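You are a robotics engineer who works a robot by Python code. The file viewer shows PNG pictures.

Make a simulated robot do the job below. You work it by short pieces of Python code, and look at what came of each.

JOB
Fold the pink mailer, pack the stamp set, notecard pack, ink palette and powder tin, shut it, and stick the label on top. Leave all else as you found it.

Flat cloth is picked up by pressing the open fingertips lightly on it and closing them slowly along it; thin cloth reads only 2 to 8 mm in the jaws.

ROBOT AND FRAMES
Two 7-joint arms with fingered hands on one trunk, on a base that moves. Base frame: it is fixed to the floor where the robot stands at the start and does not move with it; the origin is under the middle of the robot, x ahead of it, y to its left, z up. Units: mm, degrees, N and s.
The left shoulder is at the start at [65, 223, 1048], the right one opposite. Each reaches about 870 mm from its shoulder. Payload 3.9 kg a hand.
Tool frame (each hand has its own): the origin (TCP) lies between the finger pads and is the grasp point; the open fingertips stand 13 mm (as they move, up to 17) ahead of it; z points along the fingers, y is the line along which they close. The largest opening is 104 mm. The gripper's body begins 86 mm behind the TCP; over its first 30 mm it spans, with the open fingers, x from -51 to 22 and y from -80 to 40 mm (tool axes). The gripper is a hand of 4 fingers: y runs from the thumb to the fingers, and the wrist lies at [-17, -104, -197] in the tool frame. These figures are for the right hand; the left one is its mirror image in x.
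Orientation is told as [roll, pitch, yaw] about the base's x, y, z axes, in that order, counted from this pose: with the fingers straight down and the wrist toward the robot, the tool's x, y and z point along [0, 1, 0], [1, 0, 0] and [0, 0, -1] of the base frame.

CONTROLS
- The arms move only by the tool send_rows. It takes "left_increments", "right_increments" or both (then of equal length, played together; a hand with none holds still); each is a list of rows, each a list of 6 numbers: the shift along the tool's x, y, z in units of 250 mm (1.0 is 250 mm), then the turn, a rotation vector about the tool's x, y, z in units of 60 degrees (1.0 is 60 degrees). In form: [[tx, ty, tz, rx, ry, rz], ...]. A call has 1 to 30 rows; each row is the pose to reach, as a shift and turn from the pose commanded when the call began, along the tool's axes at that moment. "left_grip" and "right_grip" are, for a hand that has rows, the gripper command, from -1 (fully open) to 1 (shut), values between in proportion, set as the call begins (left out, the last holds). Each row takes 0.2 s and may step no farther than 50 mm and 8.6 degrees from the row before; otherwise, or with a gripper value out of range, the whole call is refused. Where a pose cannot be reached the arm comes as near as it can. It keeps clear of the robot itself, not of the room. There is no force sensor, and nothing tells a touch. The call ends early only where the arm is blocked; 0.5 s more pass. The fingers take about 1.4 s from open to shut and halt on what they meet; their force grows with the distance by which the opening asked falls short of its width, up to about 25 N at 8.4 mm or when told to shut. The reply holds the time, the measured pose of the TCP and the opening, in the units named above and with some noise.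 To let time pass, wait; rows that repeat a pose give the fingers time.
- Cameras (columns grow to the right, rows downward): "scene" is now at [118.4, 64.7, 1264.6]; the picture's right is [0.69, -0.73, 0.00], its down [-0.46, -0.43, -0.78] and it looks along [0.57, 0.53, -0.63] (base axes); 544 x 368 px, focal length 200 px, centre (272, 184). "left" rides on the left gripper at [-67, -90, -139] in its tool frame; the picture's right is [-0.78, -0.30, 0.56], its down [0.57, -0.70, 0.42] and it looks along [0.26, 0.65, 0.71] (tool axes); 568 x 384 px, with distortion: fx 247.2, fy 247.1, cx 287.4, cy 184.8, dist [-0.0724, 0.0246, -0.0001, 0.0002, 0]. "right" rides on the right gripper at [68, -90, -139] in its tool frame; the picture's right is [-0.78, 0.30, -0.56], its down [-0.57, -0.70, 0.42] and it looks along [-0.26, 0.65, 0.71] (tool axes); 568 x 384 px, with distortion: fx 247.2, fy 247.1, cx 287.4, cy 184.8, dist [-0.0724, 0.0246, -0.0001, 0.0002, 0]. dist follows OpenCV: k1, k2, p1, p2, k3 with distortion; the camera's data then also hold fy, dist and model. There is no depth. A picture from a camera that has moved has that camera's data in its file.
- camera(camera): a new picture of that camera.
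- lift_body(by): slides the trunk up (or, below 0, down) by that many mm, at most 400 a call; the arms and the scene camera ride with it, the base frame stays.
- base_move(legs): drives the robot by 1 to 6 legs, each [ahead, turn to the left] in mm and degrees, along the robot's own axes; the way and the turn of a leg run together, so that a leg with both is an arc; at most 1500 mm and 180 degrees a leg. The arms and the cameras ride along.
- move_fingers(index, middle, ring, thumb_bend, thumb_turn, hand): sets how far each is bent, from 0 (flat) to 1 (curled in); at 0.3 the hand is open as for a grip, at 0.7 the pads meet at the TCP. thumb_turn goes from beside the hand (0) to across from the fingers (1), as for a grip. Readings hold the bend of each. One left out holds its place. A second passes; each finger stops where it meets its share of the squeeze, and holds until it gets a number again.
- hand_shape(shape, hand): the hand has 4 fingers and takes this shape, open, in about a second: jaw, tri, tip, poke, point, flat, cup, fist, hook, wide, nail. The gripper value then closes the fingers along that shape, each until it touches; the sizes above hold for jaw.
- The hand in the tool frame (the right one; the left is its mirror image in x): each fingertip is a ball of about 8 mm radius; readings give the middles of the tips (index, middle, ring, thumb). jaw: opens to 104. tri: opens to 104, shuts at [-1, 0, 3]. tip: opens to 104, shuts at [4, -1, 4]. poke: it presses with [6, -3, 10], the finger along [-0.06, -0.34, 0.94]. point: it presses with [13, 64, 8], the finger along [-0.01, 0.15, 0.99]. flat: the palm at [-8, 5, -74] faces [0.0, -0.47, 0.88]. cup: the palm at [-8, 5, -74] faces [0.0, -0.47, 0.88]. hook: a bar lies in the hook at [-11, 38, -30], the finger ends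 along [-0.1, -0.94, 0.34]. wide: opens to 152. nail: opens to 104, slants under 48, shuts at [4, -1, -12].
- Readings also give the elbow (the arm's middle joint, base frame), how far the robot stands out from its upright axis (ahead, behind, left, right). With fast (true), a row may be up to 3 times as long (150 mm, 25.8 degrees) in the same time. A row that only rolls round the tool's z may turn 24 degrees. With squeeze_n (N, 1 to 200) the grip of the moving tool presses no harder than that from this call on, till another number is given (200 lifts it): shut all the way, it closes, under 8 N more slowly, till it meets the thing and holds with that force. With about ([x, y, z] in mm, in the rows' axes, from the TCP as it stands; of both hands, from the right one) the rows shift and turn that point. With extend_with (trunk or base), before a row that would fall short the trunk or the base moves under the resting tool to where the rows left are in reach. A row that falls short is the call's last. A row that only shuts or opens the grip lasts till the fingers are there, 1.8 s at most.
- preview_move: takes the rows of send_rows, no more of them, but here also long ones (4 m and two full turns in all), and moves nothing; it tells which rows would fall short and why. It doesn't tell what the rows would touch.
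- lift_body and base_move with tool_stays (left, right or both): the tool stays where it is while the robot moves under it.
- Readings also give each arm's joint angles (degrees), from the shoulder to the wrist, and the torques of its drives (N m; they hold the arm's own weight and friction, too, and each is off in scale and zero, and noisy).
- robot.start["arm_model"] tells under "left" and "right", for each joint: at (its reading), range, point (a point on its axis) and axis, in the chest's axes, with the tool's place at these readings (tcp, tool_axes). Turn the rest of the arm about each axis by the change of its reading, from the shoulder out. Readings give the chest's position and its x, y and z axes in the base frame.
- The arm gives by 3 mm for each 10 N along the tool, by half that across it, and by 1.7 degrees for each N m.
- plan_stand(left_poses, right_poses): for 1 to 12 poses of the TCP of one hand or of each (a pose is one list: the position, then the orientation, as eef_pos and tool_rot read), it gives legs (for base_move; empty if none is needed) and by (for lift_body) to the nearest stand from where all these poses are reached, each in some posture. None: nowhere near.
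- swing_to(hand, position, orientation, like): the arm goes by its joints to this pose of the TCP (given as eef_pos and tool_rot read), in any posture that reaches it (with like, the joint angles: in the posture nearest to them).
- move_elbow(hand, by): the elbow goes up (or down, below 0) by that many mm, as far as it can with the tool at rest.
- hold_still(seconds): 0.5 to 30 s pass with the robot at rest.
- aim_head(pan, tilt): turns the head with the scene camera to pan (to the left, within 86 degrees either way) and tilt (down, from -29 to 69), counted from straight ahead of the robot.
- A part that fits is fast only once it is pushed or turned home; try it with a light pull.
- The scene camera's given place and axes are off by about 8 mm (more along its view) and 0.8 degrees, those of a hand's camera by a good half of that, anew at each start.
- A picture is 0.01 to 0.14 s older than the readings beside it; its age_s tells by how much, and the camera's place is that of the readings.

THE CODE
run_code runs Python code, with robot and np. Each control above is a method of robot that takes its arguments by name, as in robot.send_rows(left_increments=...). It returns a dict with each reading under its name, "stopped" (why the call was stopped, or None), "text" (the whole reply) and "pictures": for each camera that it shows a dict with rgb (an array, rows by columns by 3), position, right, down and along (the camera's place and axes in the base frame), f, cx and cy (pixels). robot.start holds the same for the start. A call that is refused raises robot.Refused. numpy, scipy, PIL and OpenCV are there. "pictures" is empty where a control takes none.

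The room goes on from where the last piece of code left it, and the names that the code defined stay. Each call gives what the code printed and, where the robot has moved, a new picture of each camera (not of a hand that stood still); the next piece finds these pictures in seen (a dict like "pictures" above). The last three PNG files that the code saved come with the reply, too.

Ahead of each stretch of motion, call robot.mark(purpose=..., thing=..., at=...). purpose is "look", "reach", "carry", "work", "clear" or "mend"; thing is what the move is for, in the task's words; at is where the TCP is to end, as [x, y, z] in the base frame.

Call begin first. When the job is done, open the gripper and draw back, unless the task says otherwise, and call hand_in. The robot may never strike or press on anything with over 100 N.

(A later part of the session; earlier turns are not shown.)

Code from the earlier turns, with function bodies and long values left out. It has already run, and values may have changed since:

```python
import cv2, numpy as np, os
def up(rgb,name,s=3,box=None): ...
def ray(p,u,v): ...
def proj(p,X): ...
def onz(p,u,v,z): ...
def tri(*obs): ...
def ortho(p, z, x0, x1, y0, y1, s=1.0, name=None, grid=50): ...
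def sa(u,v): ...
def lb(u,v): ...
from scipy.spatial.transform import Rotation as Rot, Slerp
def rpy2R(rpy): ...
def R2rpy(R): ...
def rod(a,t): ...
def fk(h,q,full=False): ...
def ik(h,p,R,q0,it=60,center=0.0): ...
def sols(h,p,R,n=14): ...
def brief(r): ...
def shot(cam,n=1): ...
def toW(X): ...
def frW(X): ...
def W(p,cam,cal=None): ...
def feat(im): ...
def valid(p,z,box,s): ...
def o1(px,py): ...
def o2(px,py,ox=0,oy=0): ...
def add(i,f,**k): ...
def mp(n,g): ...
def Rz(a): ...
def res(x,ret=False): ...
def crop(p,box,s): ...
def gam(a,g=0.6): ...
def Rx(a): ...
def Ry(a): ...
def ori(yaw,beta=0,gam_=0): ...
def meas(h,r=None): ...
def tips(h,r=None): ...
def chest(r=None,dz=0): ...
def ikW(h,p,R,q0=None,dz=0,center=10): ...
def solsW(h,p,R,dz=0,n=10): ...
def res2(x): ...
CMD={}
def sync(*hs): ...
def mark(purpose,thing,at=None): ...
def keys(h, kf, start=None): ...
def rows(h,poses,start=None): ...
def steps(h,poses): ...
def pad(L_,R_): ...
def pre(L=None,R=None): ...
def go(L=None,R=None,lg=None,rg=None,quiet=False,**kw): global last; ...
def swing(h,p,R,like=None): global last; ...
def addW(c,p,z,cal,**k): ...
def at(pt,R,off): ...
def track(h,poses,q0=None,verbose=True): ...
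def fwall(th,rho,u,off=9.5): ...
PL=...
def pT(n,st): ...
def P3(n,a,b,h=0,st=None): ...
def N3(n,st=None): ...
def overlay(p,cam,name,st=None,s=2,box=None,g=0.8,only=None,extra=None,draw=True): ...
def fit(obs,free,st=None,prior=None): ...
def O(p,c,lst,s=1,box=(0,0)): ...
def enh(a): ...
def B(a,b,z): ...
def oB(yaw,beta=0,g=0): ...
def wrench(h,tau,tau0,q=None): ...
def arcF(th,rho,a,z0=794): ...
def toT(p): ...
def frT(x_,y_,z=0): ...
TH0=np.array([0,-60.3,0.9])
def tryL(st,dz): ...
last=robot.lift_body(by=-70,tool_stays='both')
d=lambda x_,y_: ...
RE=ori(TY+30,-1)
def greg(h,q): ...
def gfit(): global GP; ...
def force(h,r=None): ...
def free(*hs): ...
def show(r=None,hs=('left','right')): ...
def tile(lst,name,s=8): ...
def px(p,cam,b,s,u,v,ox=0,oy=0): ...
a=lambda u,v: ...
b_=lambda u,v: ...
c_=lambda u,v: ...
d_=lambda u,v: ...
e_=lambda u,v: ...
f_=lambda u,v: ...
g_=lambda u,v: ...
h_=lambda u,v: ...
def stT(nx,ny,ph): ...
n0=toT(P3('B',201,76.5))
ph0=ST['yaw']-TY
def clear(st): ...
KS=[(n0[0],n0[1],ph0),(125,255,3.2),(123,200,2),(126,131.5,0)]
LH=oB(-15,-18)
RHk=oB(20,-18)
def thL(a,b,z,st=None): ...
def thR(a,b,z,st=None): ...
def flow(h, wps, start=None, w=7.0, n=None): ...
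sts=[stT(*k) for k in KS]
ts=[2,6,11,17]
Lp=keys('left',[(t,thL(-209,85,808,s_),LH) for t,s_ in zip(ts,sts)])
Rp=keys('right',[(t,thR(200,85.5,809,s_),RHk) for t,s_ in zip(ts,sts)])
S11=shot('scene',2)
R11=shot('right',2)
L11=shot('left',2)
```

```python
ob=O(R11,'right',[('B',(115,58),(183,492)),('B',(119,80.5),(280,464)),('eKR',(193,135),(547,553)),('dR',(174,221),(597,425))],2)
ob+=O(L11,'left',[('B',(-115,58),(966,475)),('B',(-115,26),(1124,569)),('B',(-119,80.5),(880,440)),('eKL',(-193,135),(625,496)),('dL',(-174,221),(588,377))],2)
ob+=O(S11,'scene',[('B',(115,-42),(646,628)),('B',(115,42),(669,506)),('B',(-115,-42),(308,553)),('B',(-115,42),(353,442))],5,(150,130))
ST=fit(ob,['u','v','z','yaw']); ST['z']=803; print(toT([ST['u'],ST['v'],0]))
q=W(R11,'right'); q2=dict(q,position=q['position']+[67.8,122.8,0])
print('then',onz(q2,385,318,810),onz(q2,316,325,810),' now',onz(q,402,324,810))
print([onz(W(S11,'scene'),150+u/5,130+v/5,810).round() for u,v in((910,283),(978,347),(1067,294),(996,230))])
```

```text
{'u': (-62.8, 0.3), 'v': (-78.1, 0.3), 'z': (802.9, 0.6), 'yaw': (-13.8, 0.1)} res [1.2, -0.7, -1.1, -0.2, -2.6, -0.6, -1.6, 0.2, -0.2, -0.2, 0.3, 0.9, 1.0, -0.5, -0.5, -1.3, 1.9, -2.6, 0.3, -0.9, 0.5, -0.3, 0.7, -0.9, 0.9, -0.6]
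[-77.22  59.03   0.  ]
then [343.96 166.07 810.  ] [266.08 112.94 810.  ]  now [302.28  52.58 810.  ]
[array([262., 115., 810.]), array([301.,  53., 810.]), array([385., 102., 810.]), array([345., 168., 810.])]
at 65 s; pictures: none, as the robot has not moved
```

```python
RS=oB(20,-18); LI=oB(-58,-52)
def thR(a,b,z,R=None): return at(B(a,b,z),RS if R is None else R,TH0)
def thL(a,b,z,R=None): return at(B(a,b,z),LI if R is None else R,TH0)
Rp=flow('right',[(CMD['right'][0]+[3,4,32],None,12),(thR(20,-75,845),RS,30),(thR(-10,-92,818),RS,13),(thR(-10,-92,811),RS,5)])
Lp=flow('left',[(CMD['left'][0]+[-3,4,35],None,12),(thL(-225,150,858),LI,15)],w=4,n=len(Rp))
pre(Lp,Rp); track('left',Lp);
```

```text
steps {'left': (np.float64(13.8), np.float64(3.7)), 'right': (np.float64(37.5), np.float64(0.2))} 18
every row is in reach
left fingertips at the last pose, as now bent (base frame): [[511.0, 491.0, 951.0], [496.0, 508.0, 950.0], [479.0, 524.0, 953.0], [451.0, 451.0, 861.0]]
right fingertips at the last pose, as now bent (base frame): [[636.0, 343.0, 846.0], [655.0, 355.0, 845.0], [677.0, 367.0, 849.0], [705.0, 251.0, 811.0]]
0 [7, 54, -35, 103, 30, -23, 21] 0.0 [-432. -355. 1076.]
3 [9, 60, -37, 105, 38, -19, 19] 0.0 [-449. -347. 1101.]
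6 [29, 74, -63, 103, 61, 4, 9] 0.0 [-472. -303. 1182.]
9 [48, 75, -91, 94, 49, 28, 26] 0.0 [-462. -263. 1218.]
12 [51, 70, -96, 81, 40, 46, 34] 0.0 [-446. -243. 1204.]
15 [51, 61, -98, 64, 35, 63, 39] 0.0 [-420. -220. 1176.]
17 [51, 52, -99, 48, 33, 76, 41] 0.0 [-390. -203. 1148.]
at 67 s; pictures: scene
```

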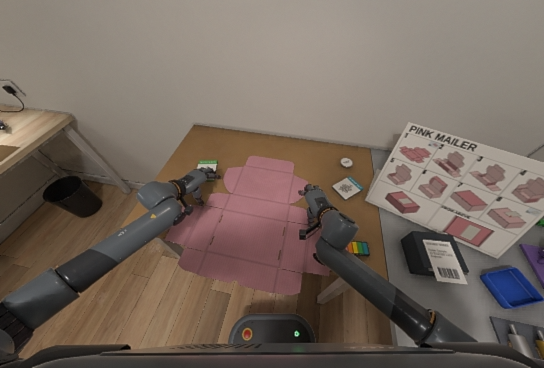

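```python
mark('reach','pink mailer (overhang, to tip the lid up)',Rp[-1][0])
go(Lp,Rp); free('left'); print(tips('right')[3])
mark('work','pink mailer (tip the lid up)',thR(-10,-90,801))
go(R=keys('right',[(5,thR(-10,-90,801),RS)])); print(tips('right'))
L12=shot('left',2); R12=shot('right',2); S12=shot('scene',2)
overlay(L12,'left','a.png',s=4,box=(230,30,568,330),draw=False); overlay(S12,'scene','b.png',s=5,box=(150,130,400,300));
```

```text
t 71.6 stopped: None
  left [-211.1  134.   904.9] err [-0.2  1.4 -1.2] [0.2 0.1 0. ] w 94.7 q [53, 52, -104, 48, 38, 77, 40] F [ 0.7 -1.8 -1.6]
  right [-101.6 -109.1  830.4] err [-1.  -0.7 -0.1] [ 0.1 -0.2  0. ] w 100.1 q [-4, 5, -69, 96, -53, -66, 72] F [-0.9 -0.3 -0. ]
gravity fit [21.35  3.51 17.24  4.11 14.94] 1.0
[ -95.14 -165.7   811.57]
t 73.1 stopped: None
  right [-101.8 -105.8  823.3] err [-1.7  0.6  2.8] [-0.3 -0.   0. ] w 100.1 q [-4, 5, -68, 95, -53, -65, 72] F [-0.6 -1.  -4. ]
[[-120.03  -50.41  838.67]
 [ -97.67  -46.93  838.05]
 [ -73.45  -44.96  841.41]
 [ -95.92 -164.97  805.06]]
at 74 s; pictures: scene, right, left, a.png, b.png
```

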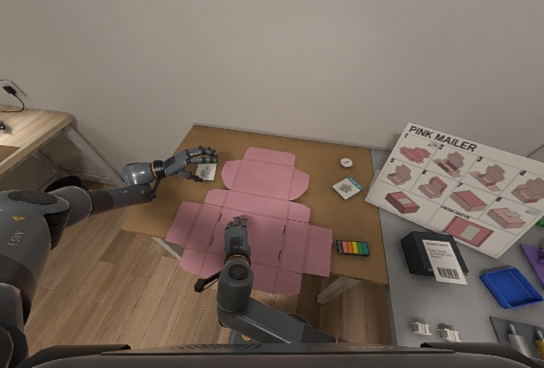

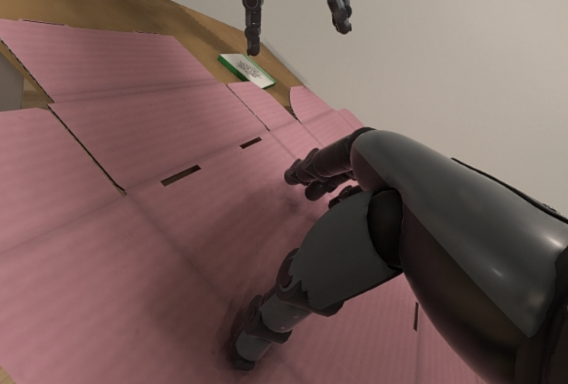

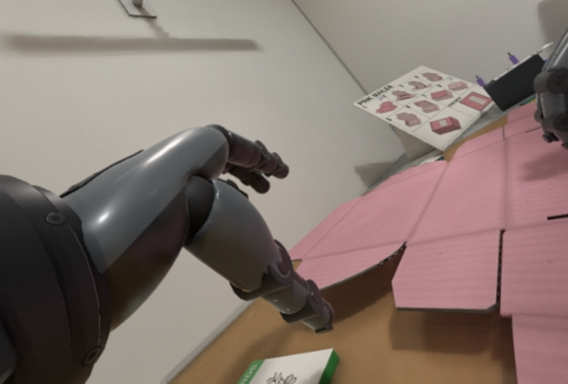

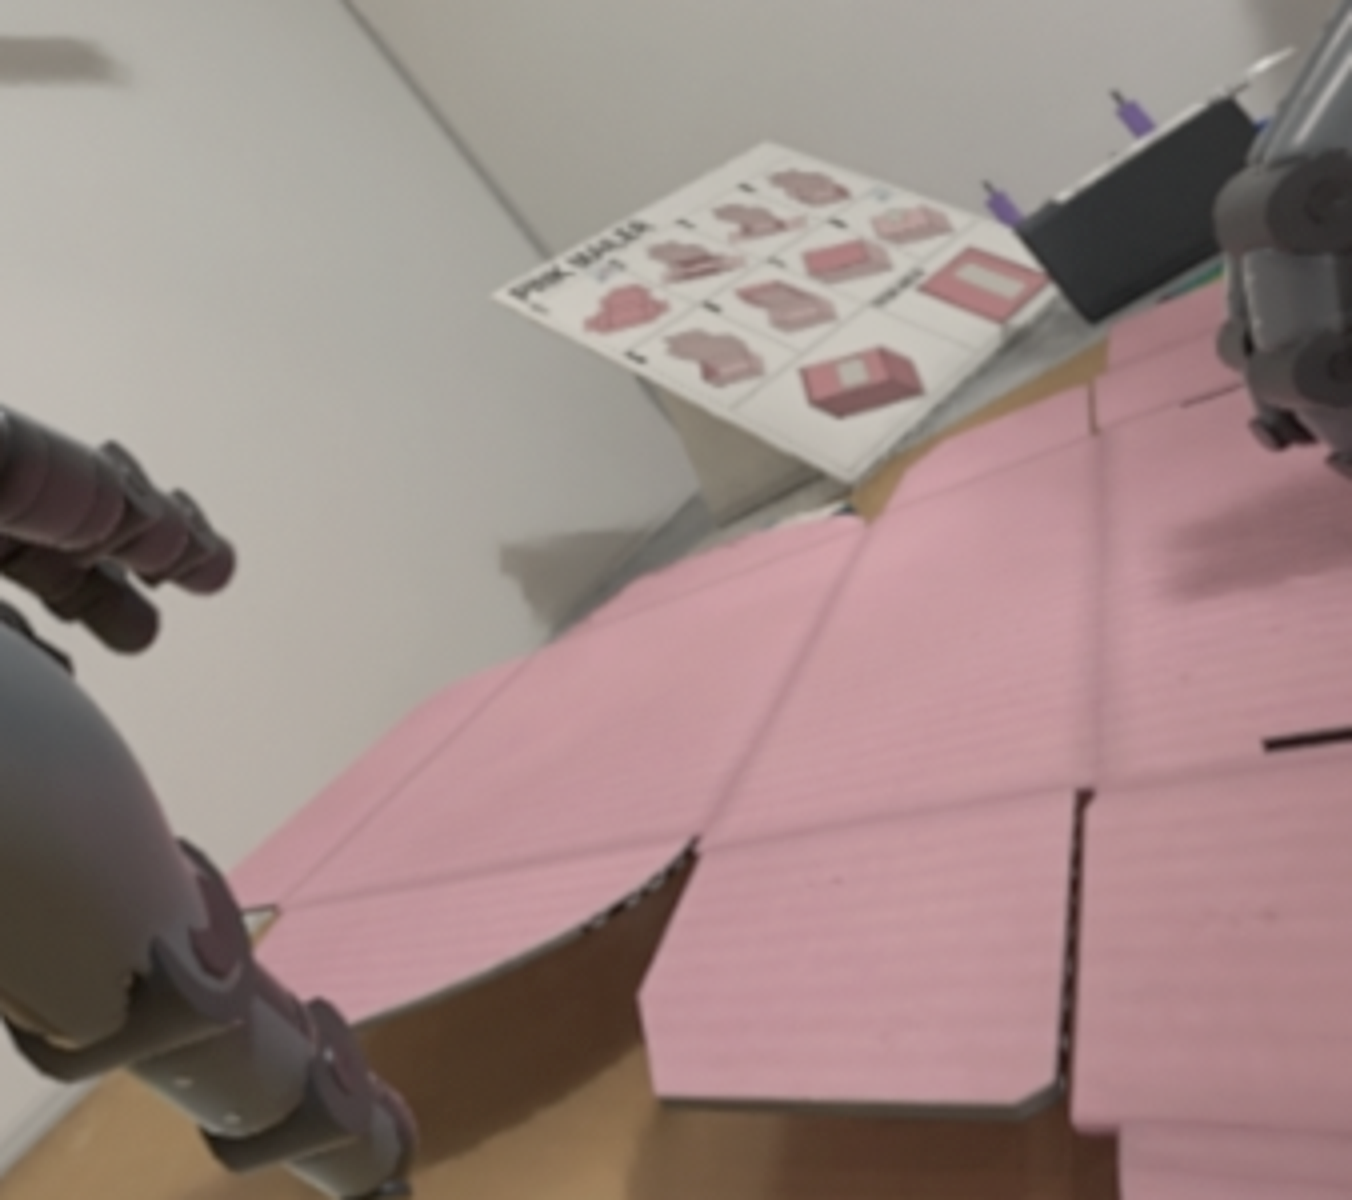

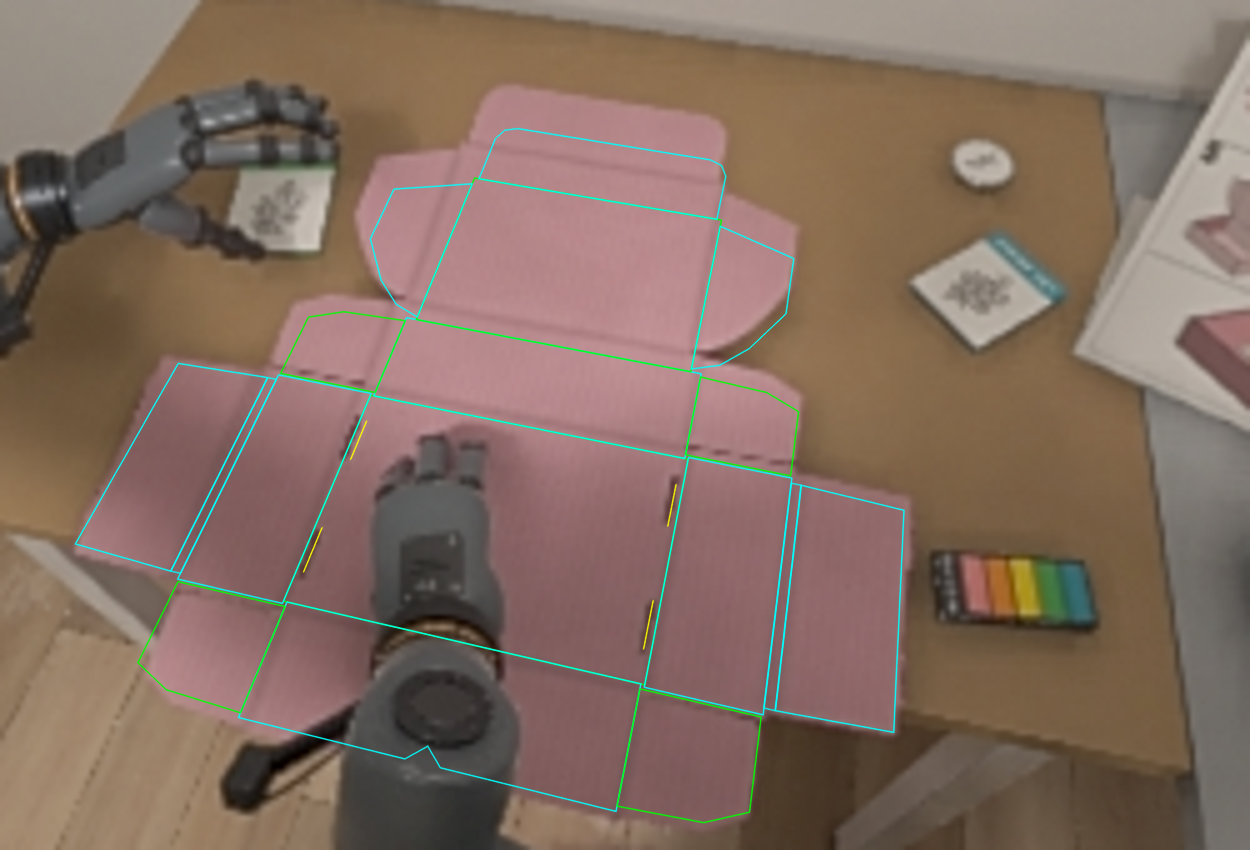

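```python
ob=O(L12,'left',[('B',(-115,58),(1265,745)),('B',(-119,80.5),(1086,792)),('B',(119,80.5),(1095,434)),('eKL',(-193,135),(657,1097)),('eKL',(-168,146),(638,993)),('D',(-109.5,152),(698,836)),('D',(-107,303),(278,905)),('B',(115,58),(1182,405))],4,(230,30))
ob+=O(R12,'right',[('B',(-115,58),(260,138)),('B',(-115,26),(241,147)),('B',(-115,-26),(198,167)),('B',(-115,-58),(163,183)),('B',(-119,-80.5),(124,193)),('iL',(-272.5,73.3),(172,37))])
ob+=O(S12,'scene',[('B',(115,-42),(643,625)),('B',(115,42),(671,499)),('dR',(174,278),(798,226)),('dL',(-174,278),(378,157)),('T',(0,373.5),(608,101))],5,(150,130))
s12=fit(ob,['u','v','z','yaw','rx','K','D'],prior={'D':(-1,2)})
print([P3('dL',-143,212,-3,s12).round(),P3('eKL',-193,135,-3,s12).round(),P3('iL',-272,73,0,s12).round()])
```

```text
{'u': (-62.7, 0.4), 'v': (-79.9, 0.4), 'z': (812.1, 0.6), 'yaw': (-13.4, 0.2), 'rx': (10.6, 0.5), 'K': (-1.1, 1.1), 'D': (-2.3, 1.0)} res [2.2, 2.8, 1.4, 0.1, 0.5, -0.5, -2.6, 0.8, 0.1, 1.0, 1.4, -2.1, 1.3, -0.1, 0.5, 0.3, 1.1, -2.0, 0.5, -1.7, 0.9, -1.2, -0.2, 0.4, 2.6, 1.1, 1.4, -3.2, 1.3, -0.3, 0.3, -0.5, 0.5, -1.1, 0.1, -1.0, 0.2, -1.2, -0.7]
[array([-153.,  157.,  843.]), array([-220.,   94.,  833.]), array([-311.,   53.,  826.])]
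at 74 s; pictures: none, as the robot has not moved
```

```python
def handpts(h,g=-1,gf=None,gt=None):
    # g: -1 open .. 1 shut. returns names, points(tool), radii
    ff=((g if gf is None else gf)+1)/2; ft=((g if gt is None else gt)+1)/2
    I=lambda a,b,f:np.array(a,float)*(1-f)+np.array(b,float)*f
    ch=[]
    for nm,xm,xo,xs,dz in(('idx',10,12,7,0),('mid',-13,-11,-11,0),('rng',-37,-35,-30,-3)):
        tip=I([xo,59.7,3.5+dz],[xs,8,4+dz],ff); pip=I([xo,58,-37+dz],[(xs+xm)/2,31,-32+dz],ff)
        ch+=[(nm,tip,pip,8,10),(nm+'P',pip,np.array([xm,37,-83.]),10,12),('palm',np.array([xm,30,-85.]),np.array([xm*0.8-3,-45,-135.]),13,20)]
    tip=I([0,-60.3,1],[0,-8.5,3],ft); ip=I([3,-58,-21],[3,-20,-17],ft); mc=I([8,-49,-57],[8,-31,-53],ft)
    ch+=[('th',tip,ip,8,10),('thP',ip,mc,11,13),('thM',mc,np.array([10,-24,-103.]),14,17),('wrist',np.array([-17,-58,-137.]),np.array([-17,-104,-197.]),36,45),
         ('cam',np.array([68,-92,-141.]),np.array([75,-110,-160.]),15,15),('cam',np.array([68,-95,-145.]),np.array([10,-65,-140.]),8,8)]
    N=[];Pn=[];Rd=[]
    for nm,a,b,r0,r1 in ch:
        for f in np.linspace(0,1,6): N.append(nm);Pn.append(a*(1-f)+b*f);Rd.append(r0*(1-f)+r1*f)
    Pn=np.array(Pn)
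    if h=='left': Pn[:,0]*=-1
    return np.array(N),Pn,np.array(Rd)
def pdist(X,n,st):
    R,t=pT(n,st); Y=(X-t)@R; poly=np.array(PL[n],np.float32)
    d=np.array([max(0,-cv2.pointPolygonTest(poly,(float(y[0]),float(y[1])),True)) for y in Y])
    return np.hypot(d,np.maximum(0,np.abs(Y[:,2]+1.5)-1.5)),np.sign(Y[:,2]+1.5)
def near(h,p,R,st=None,g=-1,lim=10,other=None,**k):
    st=st or ST; N,Pn,Rd=handpts(h,g,**k); X=p+Pn@R.T; out=[]
    for n in PL:
        d,sg=pdist(X,n,st); d=d-Rd
        for nm in dict.fromkeys(N):
            m=np.where(N==nm)[0]; i=m[d[m].argmin()]
            if d[i]<lim: out.append(f"{nm}/{n}{'+' if sg[i]>0 else '-'}:{d[i]:.0f}")
    d=X[:,2]-Rd-800; ont=np.array([toT(x_)[1]>-r_ for x_,r_ in zip(X,Rd)])
    for nm in dict.fromkeys(N):
        m=(N==nm)&ont
        if m.any() and d[m].min()<lim: out.append(f"{nm}/table:{d[m].min():.0f}")
    if other is not None:
        h2='left' if h=='right' else 'right'; N2,P2,R2_=handpts(h2,other[2]); X2=other[0]+P2@other[1].T
        D=np.linalg.norm(X[:,None]-X2[None],axis=2)-Rd[:,None]-R2_[None]; i,j=np.unravel_index(D.argmin(),D.shape)
        if D[i,j]<35: out.append(f"{N[i]}/OTHER {N2[j]}:{D[i,j]:.0f}")
    return ' '.join(out)
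ST.update(u=-62.7,v=-78.6,yaw=-13.5)
LI=oB(-58,-56)
RP=oB(20,3); pRP=at(B(-34,24,807),RP,[0.5,59.7,3.7])
print(near('left',thL(-146,207,820),LI,s12)); print('R',near('right',pRP,RP))
def backarc(K):
    yaw=np.interp(K,[10,40,80,110],[-58,-70,-95,-100]); roll=np.interp(K,[10,35,110],[0,5,45]); a=np.interp(K,[10,40],[-146,-138])
    R=Rz(ST['yaw'])@Rx(roll)@ori(yaw,-56); off=np.interp(K,[10,40,90],[-24,-24,-17])
    return at(P3('D',a,207,off,dict(ST,K=K)),R,TH0),R
q=None
for K in(20,35,50,65,80,95,110):
    p,R=backarc(K); q,e=ikW('left',p,R,q0=q,center=1); print(K,p.round(),q.round().astype(int).tolist(),round(e,1),near('left',p,R,dict(ST,K=K),other=(pRP,RP,-1)),'|R',near('right',pRP,RP,dict(ST,K=K),lim=5))
```

```text
th/dL-:-3 thP/dL-:-8
R idx/B+:-4 mid/B+:-4 rng/B+:-1 th/B+:8 th/F+:5 idx/table:-1 mid/table:-1 rng/table:2
20 [-122.  163.  875.] [60, 25, -145, 27, 80, 89, 36] 10.0 th/dL-:-6 thP/dL+:-11 |R idx/B+:-4 mid/B+:-4 rng/B+:-1 th/F+:5 idx/table:-1 mid/table:-1 rng/table:2
35 [-121.  146.  908.] [58, 28, -130, 23, 61, 93, 39] 0.1 th/dL-:-6 thP/dL+:-11 |R idx/B+:-4 mid/B+:-4 rng/B+:-1 th/F+:5 idx/table:-1 mid/table:-1 rng/table:2
50 [-125.  115.  937.] [61, 40, -117, 40, 42, 93, 29] 0.0 th/dL-:-6 thP/dL+:-11 thM/dL+:8 |R idx/B+:-4 mid/B+:-4 rng/B+:-1 th/F+:5 idx/table:-1 mid/table:-1 rng/table:2
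65 [-134.   77.  958.] [62, 48, -111, 50, 27, 95, 22] 0.0 th/dL-:-6 thP/dL-:-11 thM/dL+:4 |R idx/B+:-4 mid/B+:-4 rng/B+:-1 th/F+:5 idx/table:-1 mid/table:-1 rng/table:2
80 [-144.   34.  967.] [62, 56, -106, 60, 13, 95, 16] 0.0 th/dL-:-5 thP/dL+:-12 thM/dL+:-1 |R idx/B+:-4 mid/B+:-4 rng/B+:-1 th/F+:5 idx/table:-1 mid/table:-1 rng/table:2
95 [-154.   -6.  968.] [59, 65, -101, 72, 5, 91, 8] 0.0 rng/D+:6 rng/T+:6 th/dL-:-4 thP/dL-:-12 thM/dL+:-4 |R idx/B+:-4 mid/B+:-4 rng/B+:-1 th/F+:5 idx/table:-1 mid/table:-1 rng/table:2
110 [-163.  -44.  959.] [54, 71, -97, 81, -2, 87, -1] 0.0 rng/D+:-3 rng/T+:-4 rngP/T+:-3 th/dL-:-2 thP/dL-:-12 thM/dL+:-7 |R idx/B+:-4 mid/B+:-4 rng/B+:-1 th/F+:5 idx/table:-1 mid/table:-1 rng/table:2
at 74 s; pictures: none, as the robot has not moved
```

```python
def gap(h,p,R,st,panels,parts=None,g=-1,**k):
    N,Pn,Rd=handpts(h,g,**k); m=np.ones(len(N),bool) if parts is None else np.isin(N,parts)
    X=p+Pn[m]@R.T; return min((pdist(X,n,st)[0]-Rd[m]).min() for n in panels)
def backarc(K,st=None):
    st=dict(st or ST,K=K)
    yaw=np.interp(K,[10,25,55,85,110],[-45,-47,-68,-92,-98]); roll=np.interp(K,[10,35,110],[0,5,55]); a=np.interp(K,[10,40],[-144,-141])
    R=Rz(st['yaw'])@Rx(roll)@ori(yaw,-56)
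    for off in np.arange(-10,-60,-1.):
        p=at(P3('D',a,203,off,st),R,TH0)
        if gap('left',p,R,st,['dL','D'],['th','thP','thM'])>=0 and off<-14: break
    return p,R,off
q=None
for K in(12,20,35,50,65,80,95,110):
    p,R,off=backarc(K); q,e=ikW('left',p,R,q0=q,center=1); print(K,off,(p+R@TH0).round(),q.round().astype(int).tolist(),round(e,1),near('left',p,R,dict(ST,K=K),other=(pRP,RP,-1)))
LI=oB(-45,-56)
for w_ in((-200,172,840),(-175,188,824),(-146,203,818)): print(near('left',thL(*w_),LI,s12,lim=15),ikW('left',thL(*w_),LI,center=1))
```

```text
12 -46.0 [-154.  159.  784.] [46, 30, -97, 31, 47, 68, 32] 0.0 thP/dL-:0 thM/dL+:4 th/table:-24 thP/table:-13
20 -54.0 [-152.  162.  795.] [46, 31, -94, 32, 44, 69, 32] 0.0 thP/dL-:0 thM/dL-:0 th/table:-13 thP/table:-3
35 -59.0 [-150.  162.  826.] [48, 31, -96, 29, 39, 76, 35] 0.0 idx/D+:2 mid/D+:-7 rng/D+:-3 mid/T+:3 rng/T-:-4 mid/dL+:5 rng/dL+:3 thP/dL-:-2 thM/dL-:-3
50 -59.0 [-152.  151.  860.] [50, 33, -96, 29, 33, 88, 31] 0.0 idx/D+:2 mid/D+:-8 rng/D-:-5 mid/T+:6 rng/T-:-6 mid/dL+:7 rng/dL-:2 thP/dL-:-2 thM/dL+:-4
65 -59.0 [-157.  133.  890.] [52, 39, -94, 36, 23, 94, 23] 0.0 idx/D+:5 mid/D-:-8 rng/D-:-5 rngP/D+:3 mid/T+:9 rng/T-:-9 rngP/T+:4 mid/dL+:7 rng/dL-:3 rngP/dL+:7 thP/dL-:1 thM/dL-:-4
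80 -53.0 [-164.  101.  915.] [53, 50, -92, 50, 10, 95, 14] 0.0 mid/D+:-1 rng/D-:-9 rngP/D+:1 rng/T+:-9 rngP/T+:-2 rng/dL+:5 rngP/dL+:7 thP/dL-:3 thM/dL-:0
95 -45.0 [-174.   63.  929.] [51, 61, -89, 66, 1, 91, 4] 0.0 mid/D+:6 rng/D+:-8 rngP/D+:3 rng/T+:-8 rngP/T+:-2 rng/dL+:9 rngP/dL+:9 thP/dL-:2 thM/dL-:0
110 -40.0 [-183.   25.  931.] [47, 69, -86, 78, -6, 87, -7] 0.0 mid/D+:7 rng/D-:-8 rngP/D+:4 rng/T+:-9 rngP/T+:-5 thP/dL-:2 thM/dL-:1
 (array([ 46.18,  53.21, -92.65,  59.99,  44.54,  62.47,  28.88]), np.float64(5.107639402036771e-05))
 (array([ 46.4 ,  47.4 , -92.83,  55.09,  45.23,  61.7 ,  28.32]), np.float64(6.751063688029535e-05))
th/dL-:-1 thP/dL-:-7 thM/dL+:14 th/table:10 (array([ 47.02,  43.51, -92.43,  53.62,  45.98,  59.32,  27.15]), np.float64(7.0821943229359e-05))
at 74 s; pictures: none, as the robot has not moved
```

```python
THS=np.array([0,-10.8,3.2]); KW=dict(gf=-2,gt=0.9)
def backarc(K,st=None):
    st=dict(st or ST,K=K)
    yaw=np.interp(K,[10,25,55,85,110],[-48,-50,-70,-92,-100]); roll=np.interp(K,[10,30,110],[0,4,55]); a=np.interp(K,[10,40],[-146,-144])
    R=Rz(st['yaw'])@Rx(roll)@ori(yaw,np.interp(K,[15,50],[-47,-55]))
    for off in np.arange(-10,-60,-1.):
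        p=at(P3('D',a,205,off,st),R,THS)
        if gap('left',p,R,st,['dL','D'],['th','thP','thM'],**KW)>=0: break
    return p,R,off
q=None
for K in(12,20,35,50,65,80,95,110):
    p,R,off=backarc(K); q,e=ikW('left',p,R,q0=q,center=1); print(K,off,(p+R@THS).round(),q.round().astype(int).tolist(),round(e,1),near('left',p,R,dict(ST,K=K),other=(pRP,RP,-1),**KW))
LI=oB(-48,-47)
def thL(a,b,z,R=None): return at(B(a,b,z),LI if R is None else R,THS)
for w_ in((-200,172,840),(-175,188,824),(-147,205,819)): print(near('left',thL(*w_),LI,s12,lim=15,**KW),ikW('left',thL(*w_),LI,center=1))
```

```text
12 -22.0 [-156.  156.  808.] [47, 38, -99, 40, 41, 62, 34] 0.0 th/dL-:1 thP/dL-:0 th/table:-0 thP/table:2
20 -24.0 [-156.  155.  823.] [46, 41, -95, 43, 38, 63, 33] 0.0 th/dL-:2 thP/dL-:0
35 -24.0 [-157.  145.  855.] [47, 39, -95, 37, 34, 76, 33] 0.0 rng/D+:9 rng/dL+:7 th/dL-:1 thP/dL-:0
50 -22.0 [-162.  126.  885.] [49, 31, -105, 20, 40, 97, 29] 0.1 rng/D+:7 rng/dL+:7 th/dL-:1 thP/dL-:0
65 -21.0 [-168.  101.  907.] [51, 37, -102, 28, 27, 102, 20] 0.0 rng/D+:4 rng/T+:10 rng/dL+:7 th/dL-:2 thP/dL-:1
80 -19.0 [-175.   70.  923.] [53, 47, -99, 41, 13, 102, 10] 0.0 rng/D+:4 rng/dL+:7 th/dL-:2 thP/dL-:1
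95 -17.0 [-183.   36.  928.] [52, 57, -95, 55, 3, 97, 0] 0.0 rng/D+:3 rng/dL+:5 rngP/dL+:8 th/dL-:2 thP/dL-:1
110 -15.0 [-191.    2.  925.] [49, 65, -92, 67, -5, 92, -10] 0.0 rng/D+:1 rng/T+:7 rng/dL+:1 rngP/dL+:4 th/dL-:1 thP/dL-:0
 (array([ 47.03,  52.14, -97.89,  53.76,  39.2 ,  62.6 ,  33.52]), np.float64(7.965971790183607e-05))
thP/eKL+:12 thM/eKL+:11 (array([ 47.05,  46.31, -98.14,  48.78,  40.13,  61.77,  33.24]), np.float64(0.00011840838373487563))
thP/eKL+:12 thM/eKL+:11 th/dL-:7 thP/dL-:5 th/table:11 thP/table:14 (array([ 47.85,  42.4 , -97.94,  47.05,  40.89,  59.4 ,  32.81]), np.float64(0.0001354757628216561))
at 74 s; pictures: none, as the robot has not moved
```

```python
Lp=flow('left',[(thL(-195,175,838),LI,14),(thL(-175,188,823),LI,9),(thL(-146,205,819),LI,9)],w=4)
mark('reach','pink mailer (under the lid, to raise the back wall)',Lp[-1][0])
last=robot.move_fingers(hand='left',index=0.0,middle=0.0,ring=0.0,thumb_bend=0.68); print(last['left_fingertips'],last['left_bend'])
THS=np.array(last['left_fingertips'][3])
Lp=flow('left',[(thL(-195,175,838),LI,14),(thL(-175,188,823),LI,9),(thL(-146,205,819),LI,9)],w=4)
go(Lp); print(tips('left'))
L13=shot('left'); up(L13['rgb'],'a.png',2)
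```

```text
[[-15.0, 85.1, -12.5], [11.1, 105.5, -19.3], [38.6, 96.2, -24.1], [-6.5, -12.2, 2.0]] [0.09, 0.0, 0.0, 0.43, 0.98]
t 79.0 stopped: None
  left [-153.4  164.2  831.3] err [0.5 0.4 2. ] [-0.1 -0.  -0.2] w 96.0 q [49, 41, -100, 44, 42, 61, 34] F [ 0.  -1.8 -0.1]
[[-104.33  171.47  917.71]
 [-107.83  201.51  921.61]
 [-129.55  221.04  918.05]
 [-155.92  154.89  820.39]]
at 79 s; pictures: scene, left, a.png
```

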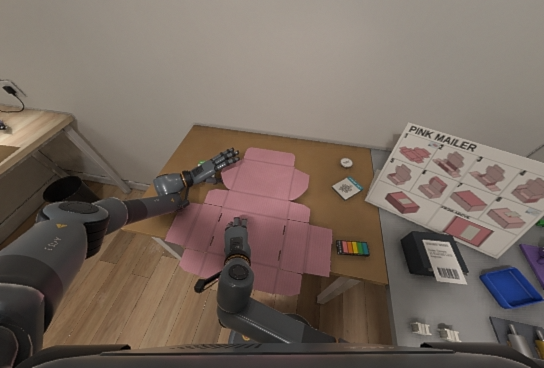

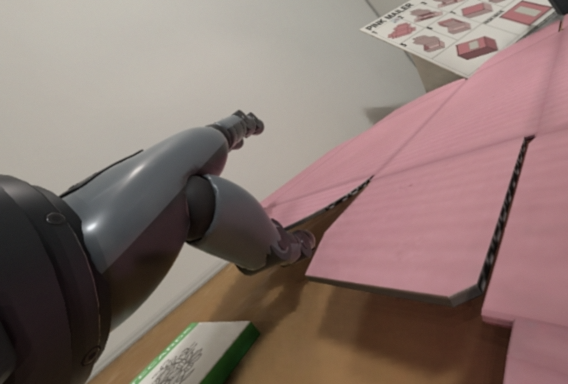

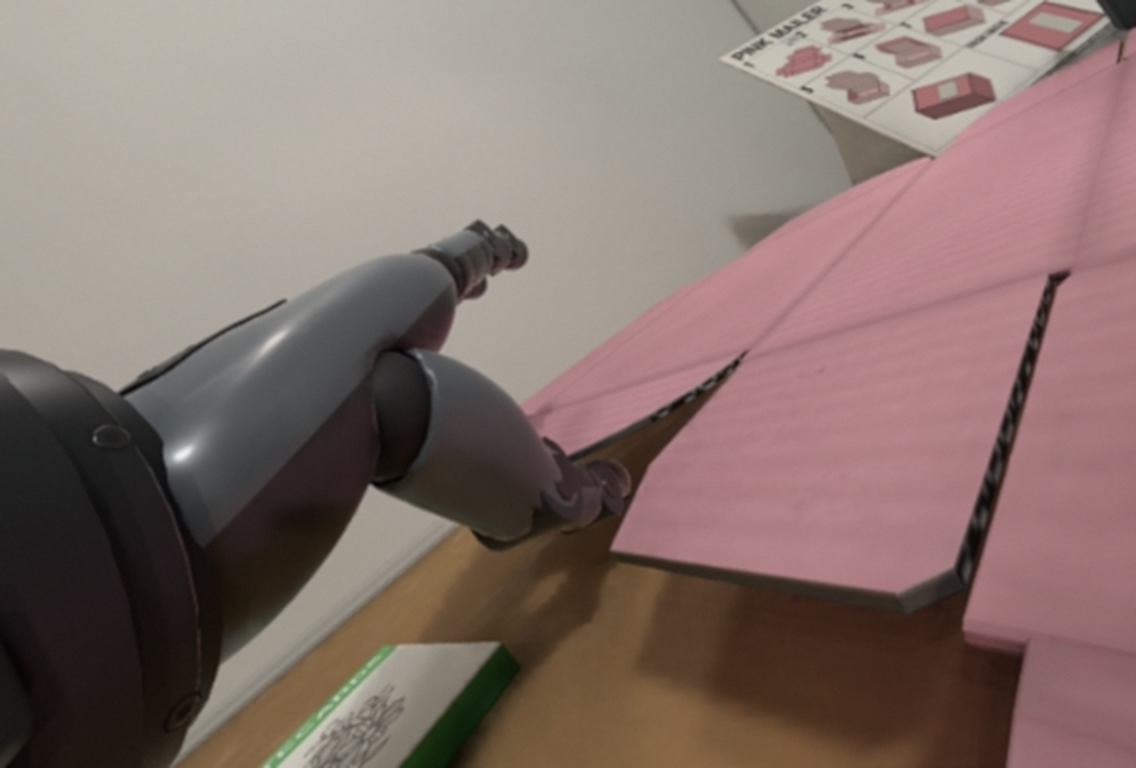

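```python
print(last['left_fingertips'],last['left_bend']); THS=np.array(last['left_fingertips'][3])
def backarc(K,st=None):
    st=dict(st or ST,K=K)
    yaw=np.interp(K,[10,25,55,85,110],[-48,-49,-62,-86,-98]); roll=np.interp(K,[10,30,110],[0,4,55]); a=np.interp(K,[10,40],[-146,-143])
    R=Rz(st['yaw'])@Rx(roll)@ori(yaw,np.interp(K,[15,60],[-47,-54])); off=np.interp(K,[20,50,110],[-25,-24,-17])
    return at(P3('D',a,205,off,st),R,THS),R
pRP=at(B(-34,24,806),RP,[0.5,59.7,3.7])
mark('work','pink mailer (raise the back wall)',backarc(55)[0])
go(R=keys('right',[(6,pRP,RP)]))
Lp=keys('left',[(i+1,*backarc(K)) for i,K in enumerate(range(22,56,4))]); pre(Lp)
go(Lp); show(hs=('right',))
S14=shot('scene',2); R14=shot('right',2); L14=shot('left')
overlay(S14,'scene','a.png',dict(ST,K=54),s=5,box=(150,100,400,300)); overlay(R14,'right','b.png',dict(ST,K=54));
```

```text
[[-17.0, 95.0, -24.8], [11.1, 105.5, -19.3], [38.6, 96.2, -24.1], [-7.0, -12.5, 2.6]] [0.0, 0.0, 0.0, 0.68, 0.98]
t 80.6 stopped: None
  right [ -83.7 -105.4  816.3] err [-0.8  0.9  3.5] [0.9 0.1 0.3] w 103.7 q [1, 2, -63, 100, -27, -78, 56] F [ 0.6 -1.2 -8.4]
steps {'left': (np.float64(10.1), np.float64(3.4))} 9
every row is in reach
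left fingertips at the last pose, as now bent (base frame): [[570.0, 468.0, 991.0], [561.0, 493.0, 1006.0], [536.0, 510.0, 1008.0], [526.0, 481.0, 896.0]]
t 82.9 stopped: None
  left [-160.8  124.9  904.8] err [-1.4 -0.   0.5] [ 0.2 -0.1 -0.2] w 91.3 q [49, 45, -98, 45, 36, 84, 21] F [ 0.9 -2.5  3. ]
t 82.9 stopped: None
  right [ -83.3 -104.5  817. ] err [-0.4  1.9  4.2] [ 1.3 -0.1  0.1] w 104.0 q [1, 2, -63, 100, -27, -78, 57] F [-0.1 -2.5 -9.8]
at 83 s; pictures: scene, right, left, a.png, b.png
```

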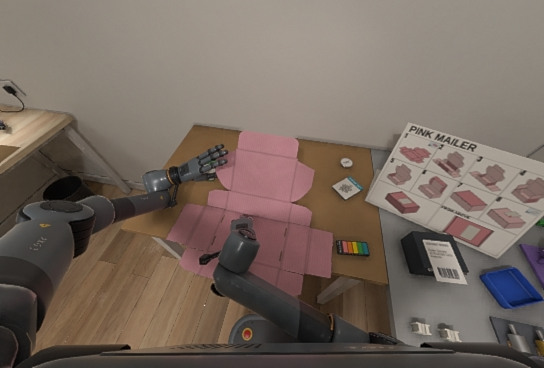

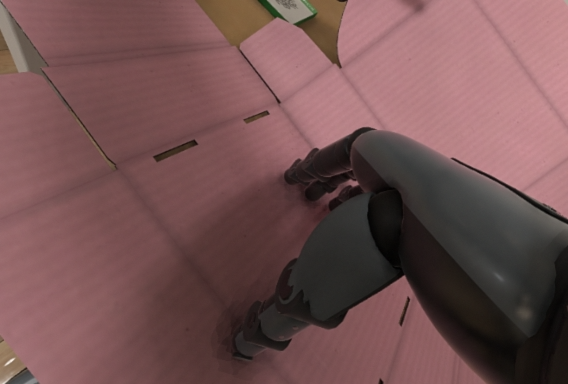

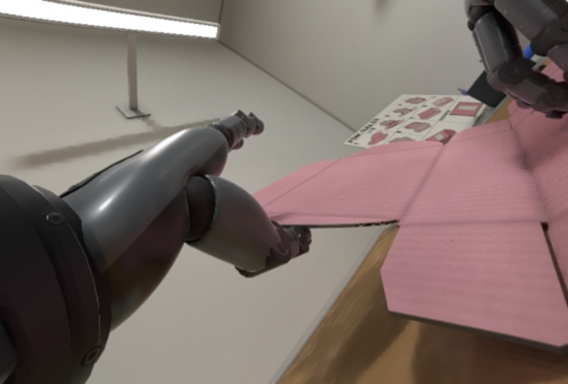

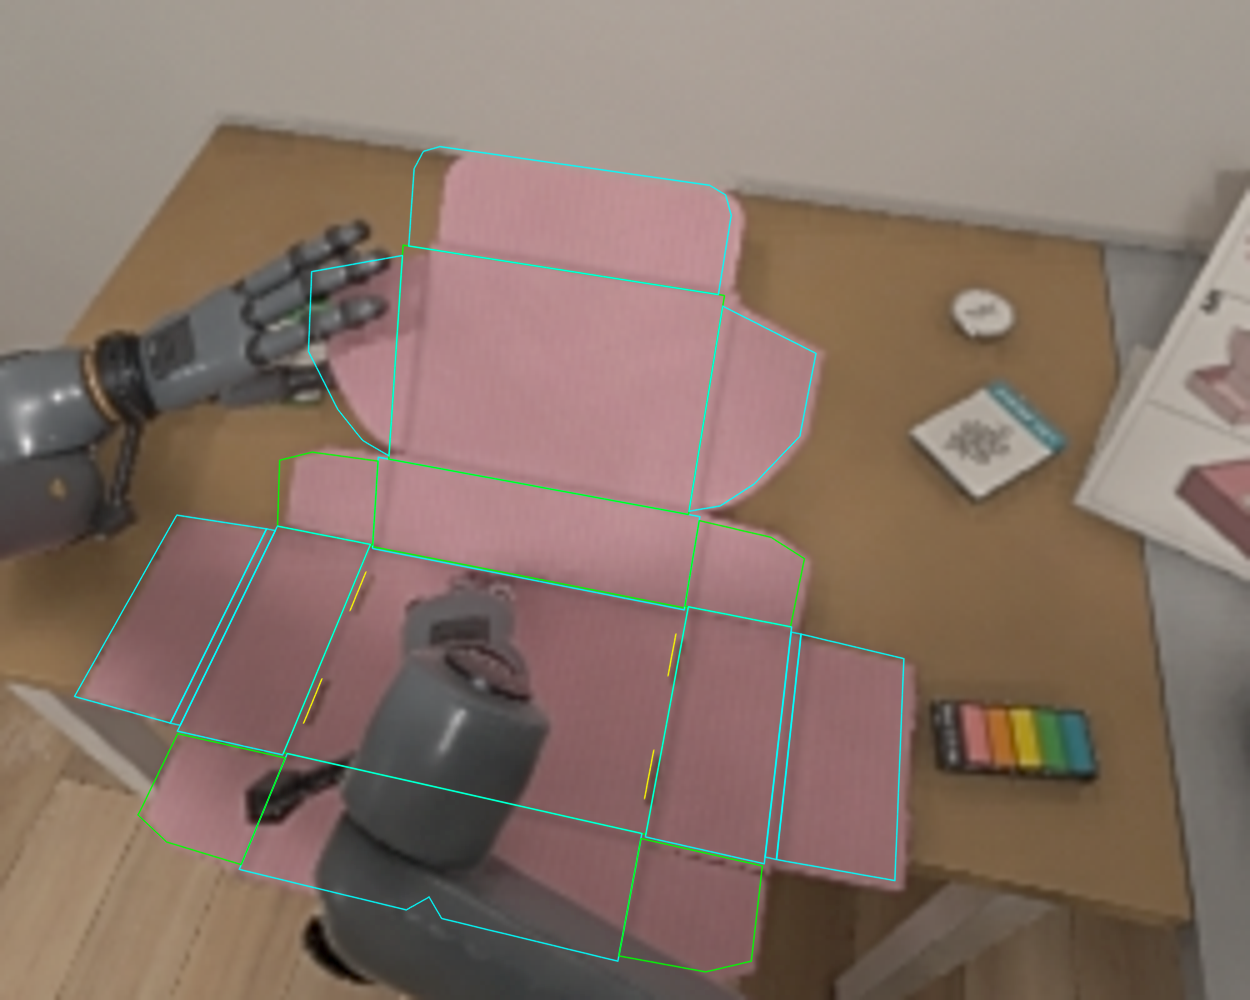

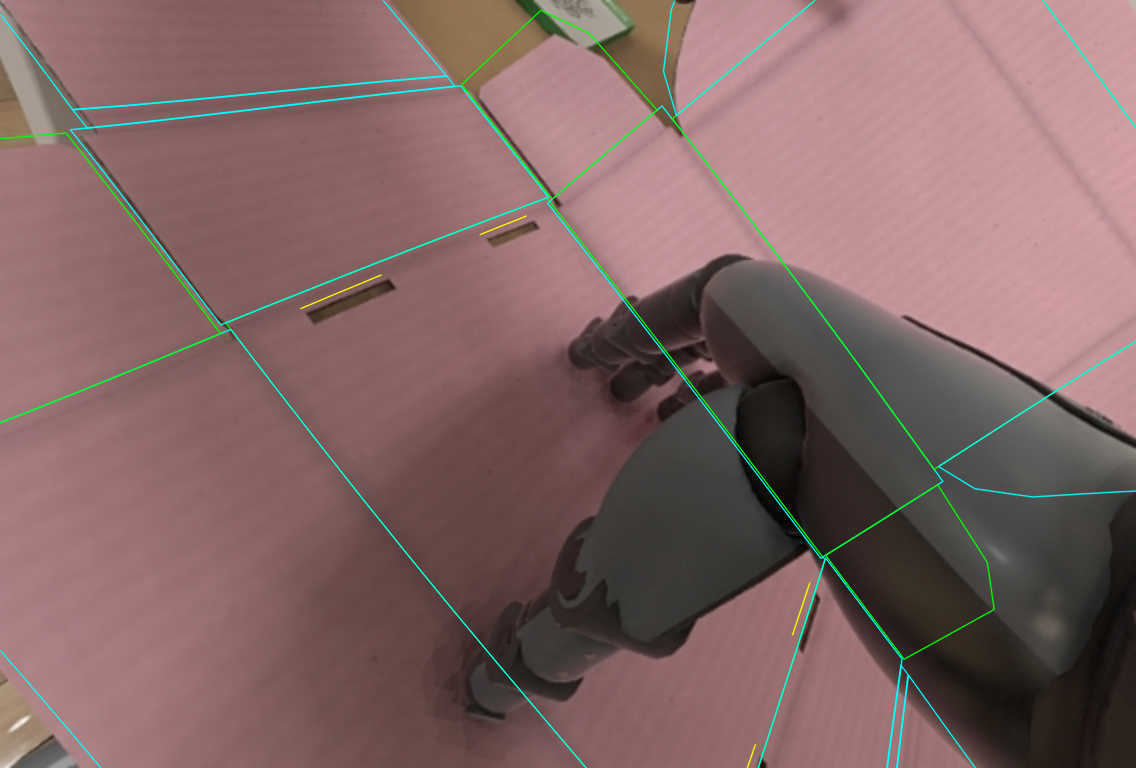

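```python
ob=O(R14,'right',[('B',(-115,58),(537,225)),('B',(-115,26),(490,243)),('B',(-115,-26),(393,285)),('B',(-115,-58),(311,318)),('B',(-119,-80.5),(231,332)),('B',(-119,80.5),(558,205)),('B',(115,58),(817,597)),('B',(115,26),(802,650)),('eKL',(-193,135),(553,35)),('D',(-109.5,152),(683,133))],2)
ob+=O(L14,'left',[('eKL',(-193,135),(389,311)),('eKL',(-168,146),(380,268)),('D',(-109.5,152),(399,223)),('B',(-119,80.5),(544,223)),('D',(109.5,152),(443,143))])
ob+=O(S14,'scene',[('dR',(174,278),(823,352)),('T',(0,373.5),(597,175)),('D',(-107,304),(433,245)),('D',(107,304),(734,299))],5,(150,100))
s14=fit(ob,['u','v','yaw','z','rx','K','D','dL'],dict(ST,K=50),prior={'dL':(5,5)})
def loc(X,n,st=None): R,t=pT(n,st or ST); return ((np.asarray(X)-t)@R).round(1)
print(loc(tips('left')[3],'D',s14)); overlay(L14,'left','a.png',s14,s=4,box=(200,80,568,384));
```

```text
{'u': (-57.4, 0.3), 'v': (-81.3, 0.3), 'yaw': (-14.2, 0.2), 'z': (805.3, 0.7), 'rx': (-0.1, 0.5), 'K': (41.1, 0.9), 'D': (4.5, 3.5), 'dL': (5.0, 5.0)} res [-0.2, -0.9, 0.2, -0.5, -0.7, -1.1, -0.2, -0.5, 0.7, 2.1, 0.8, 0.4, 1.2, -0.6, 0.2, -0.3, 1.3, -1.5, -1.5, 3.1, -3.7, -0.8, 0.4, 2.3, 2.0, -5.0, 1.1, 0.4, 2.2, 0.7, 0.6, -0.3, 0.3, -1.1, 0.7, 0.3, 0.2, -0.6, 0.0]
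[-150.5  207.8    3.9]
at 83 s; pictures: a.png
```

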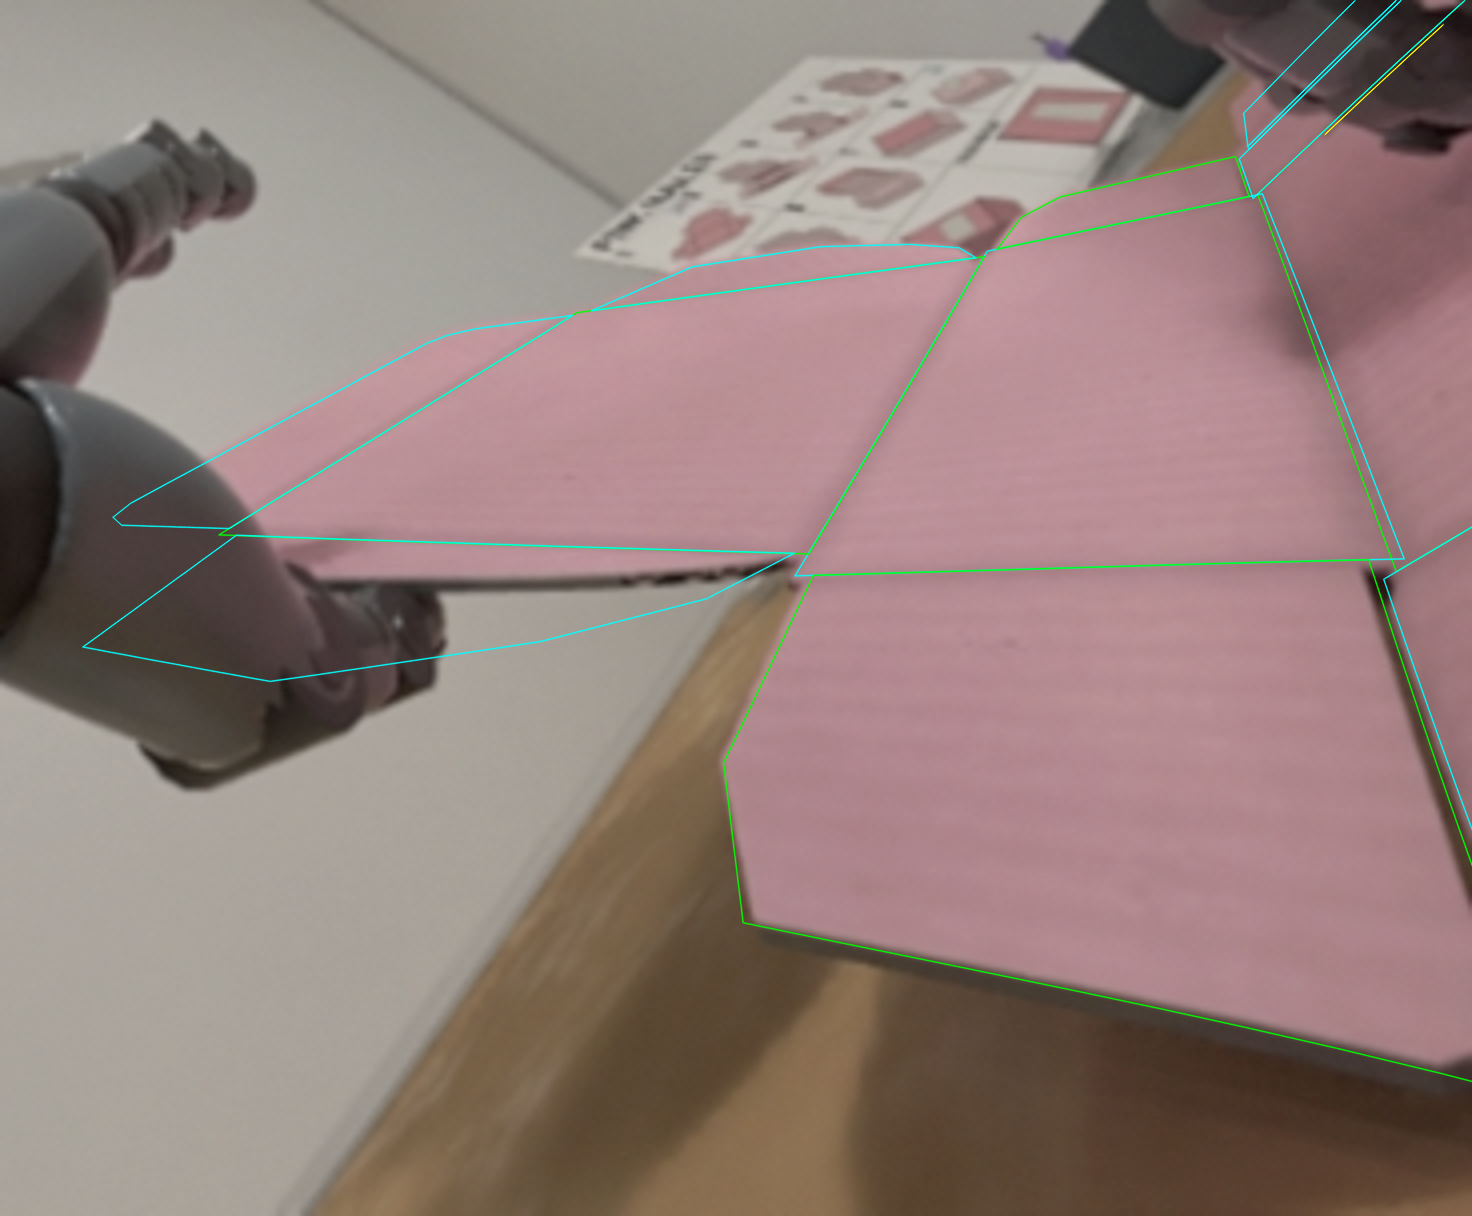

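```python
ST.update(u=s14['u'],v=s14['v'],yaw=s14['yaw'],K=41,D=5,dL=28)
def handpts_from(h,tipsT):
    N,Pn,Rd=handpts(h,-1)
    return N,Pn,Rd
def backarc(K,st=None):
    st=dict(st or ST,K=K,D=5)
    yaw=np.interp(K,[41,60,85,105],[-62,-70,-86,-96]); roll=np.interp(K,[41,105],[19,58]); a=np.interp(K,[41,50],[-130,-108])
    R=Rz(st['yaw'])@Rx(roll)@ori(yaw,-53); off=np.interp(K,[41,50],[-5,-13])
    return at(P3('D',a,205,off,st),R,THS),R
q=None; KW=dict(gf=-2.6,gt=0.9)
for K in(42,46,50,65,80,95,105,110):
    p,R=backarc(K); q,e=ikW('left',p,R,q0=q,center=1); s_=dict(ST,K=K)
    print(K,(p+R@THS).round(),q.round().astype(int).tolist(),round(e,1),near('left',p,R,s_,other=(pRP,RP,-1),**KW),[loc(p+R@np.array(t),'D',s_)[2] for t in last['left_fingertips'][:3]],'|',near('right',pRP,RP,s_,lim=0))
```

```text
42 [-139.  117.  886.] [48, 43, -95, 46, 33, 81, 21] 0.0 th/dL-:5 thP/dL-:1 thM/dL-:10 [np.float64(79.9), np.float64(70.7), np.float64(57.5)] | idx/B+:-5 mid/B+:-5 rng/B+:-2 idx/table:-2 mid/table:-2
46 [-130.  112.  890.] [47, 44, -92, 48, 29, 81, 19] 0.0 th/D-:6 th/dL-:3 thP/dL-:-2 thM/dL-:1 [np.float64(75.4), np.float64(65.4), np.float64(51.4)] | idx/B+:-5 mid/B+:-5 rng/B+:-2 idx/table:-2 mid/table:-2
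50 [-121.  106.  894.] [46, 44, -90, 49, 26, 81, 17] 0.0 th/D-:3 thP/D-:9 palm/dL+:7 th/dL-:2 thP/dL-:-5 thM/dL-:-6 [np.float64(70.9), np.float64(60.0), np.float64(45.3)] | idx/B+:-5 mid/B+:-5 rng/B+:-2 idx/table:-2 mid/table:-2
65 [-128.   80.  914.] [46, 49, -88, 55, 18, 85, 11] 0.0 th/D-:4 thP/D-:10 palm/dL+:-3 rngP/dL+:3 th/dL-:4 thP/dL-:-2 thM/dL-:-5 [np.float64(67.7), np.float64(54.0), np.float64(36.4)] | idx/B+:-5 mid/B+:-5 rng/B+:-2 idx/table:-2 mid/table:-2
80 [-136.   50.  925.] [46, 55, -87, 62, 9, 87, 3] 0.0 th/D-:5 palm/dL+:-4 midP/dL+:9 rngP/dL+:1 th/dL-:4 thP/dL-:4 thM/dL-:-1 [np.float64(65.8), np.float64(50.0), np.float64(29.0)] | idx/B+:-5 mid/B+:-5 rng/B+:-2 idx/table:-2 mid/table:-2
95 [-144.   18.  928.] [46, 61, -85, 70, 0, 85, -5] 0.0 rng/D+:7 rngP/D+:9 th/D-:5 rng/T+:7 rngP/T+:10 palm/dL-:-11 midP/dL+:-0 rngP/dL+:3 th/dL-:5 thP/dL-:7 thM/dL-:6 [np.float64(63.4), np.float64(46.0), np.float64(22.4)] | idx/B+:-5 mid/B+:-5 rng/B+:-2 idx/table:-2 mid/table:-2
105 [-149.   -4.  926.] [44, 66, -84, 76, -6, 83, -10] 0.0 rng/D+:5 rngP/D+:2 th/D-:6 rng/T+:6 rngP/T+:2 idxP/dL+:8 palm/dL+:-10 midP/dL+:-4 rngP/dL+:2 th/dL-:6 thP/dL-:9 idx/OTHER palm:12 [np.float64(61.4), np.float64(43.4), np.float64(18.2)] | idx/B+:-5 mid/B+:-5 rng/B+:-2 idx/table:-2 mid/table:-2
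110 [-152.  -14.  923.] [42, 67, -83, 78, -7, 82, -11] 0.0 rng/D+:-3 rngP/D+:-5 th/D-:6 rng/T+:-3 rngP/T+:-7 idxP/dL+:2 palm/dL-:-12 midP/dL-:-4 rngP/dL+:1 th/dL-:7 thP/dL-:9 idx/OTHER palm:6 [np.float64(54.8), np.float64(35.1), np.float64(8.9)] | idx/B+:-5 mid/B+:-5 rng/B+:-2 idx/table:-2 mid/table:-2
at 83 s; pictures: none, as the robot has not moved
```

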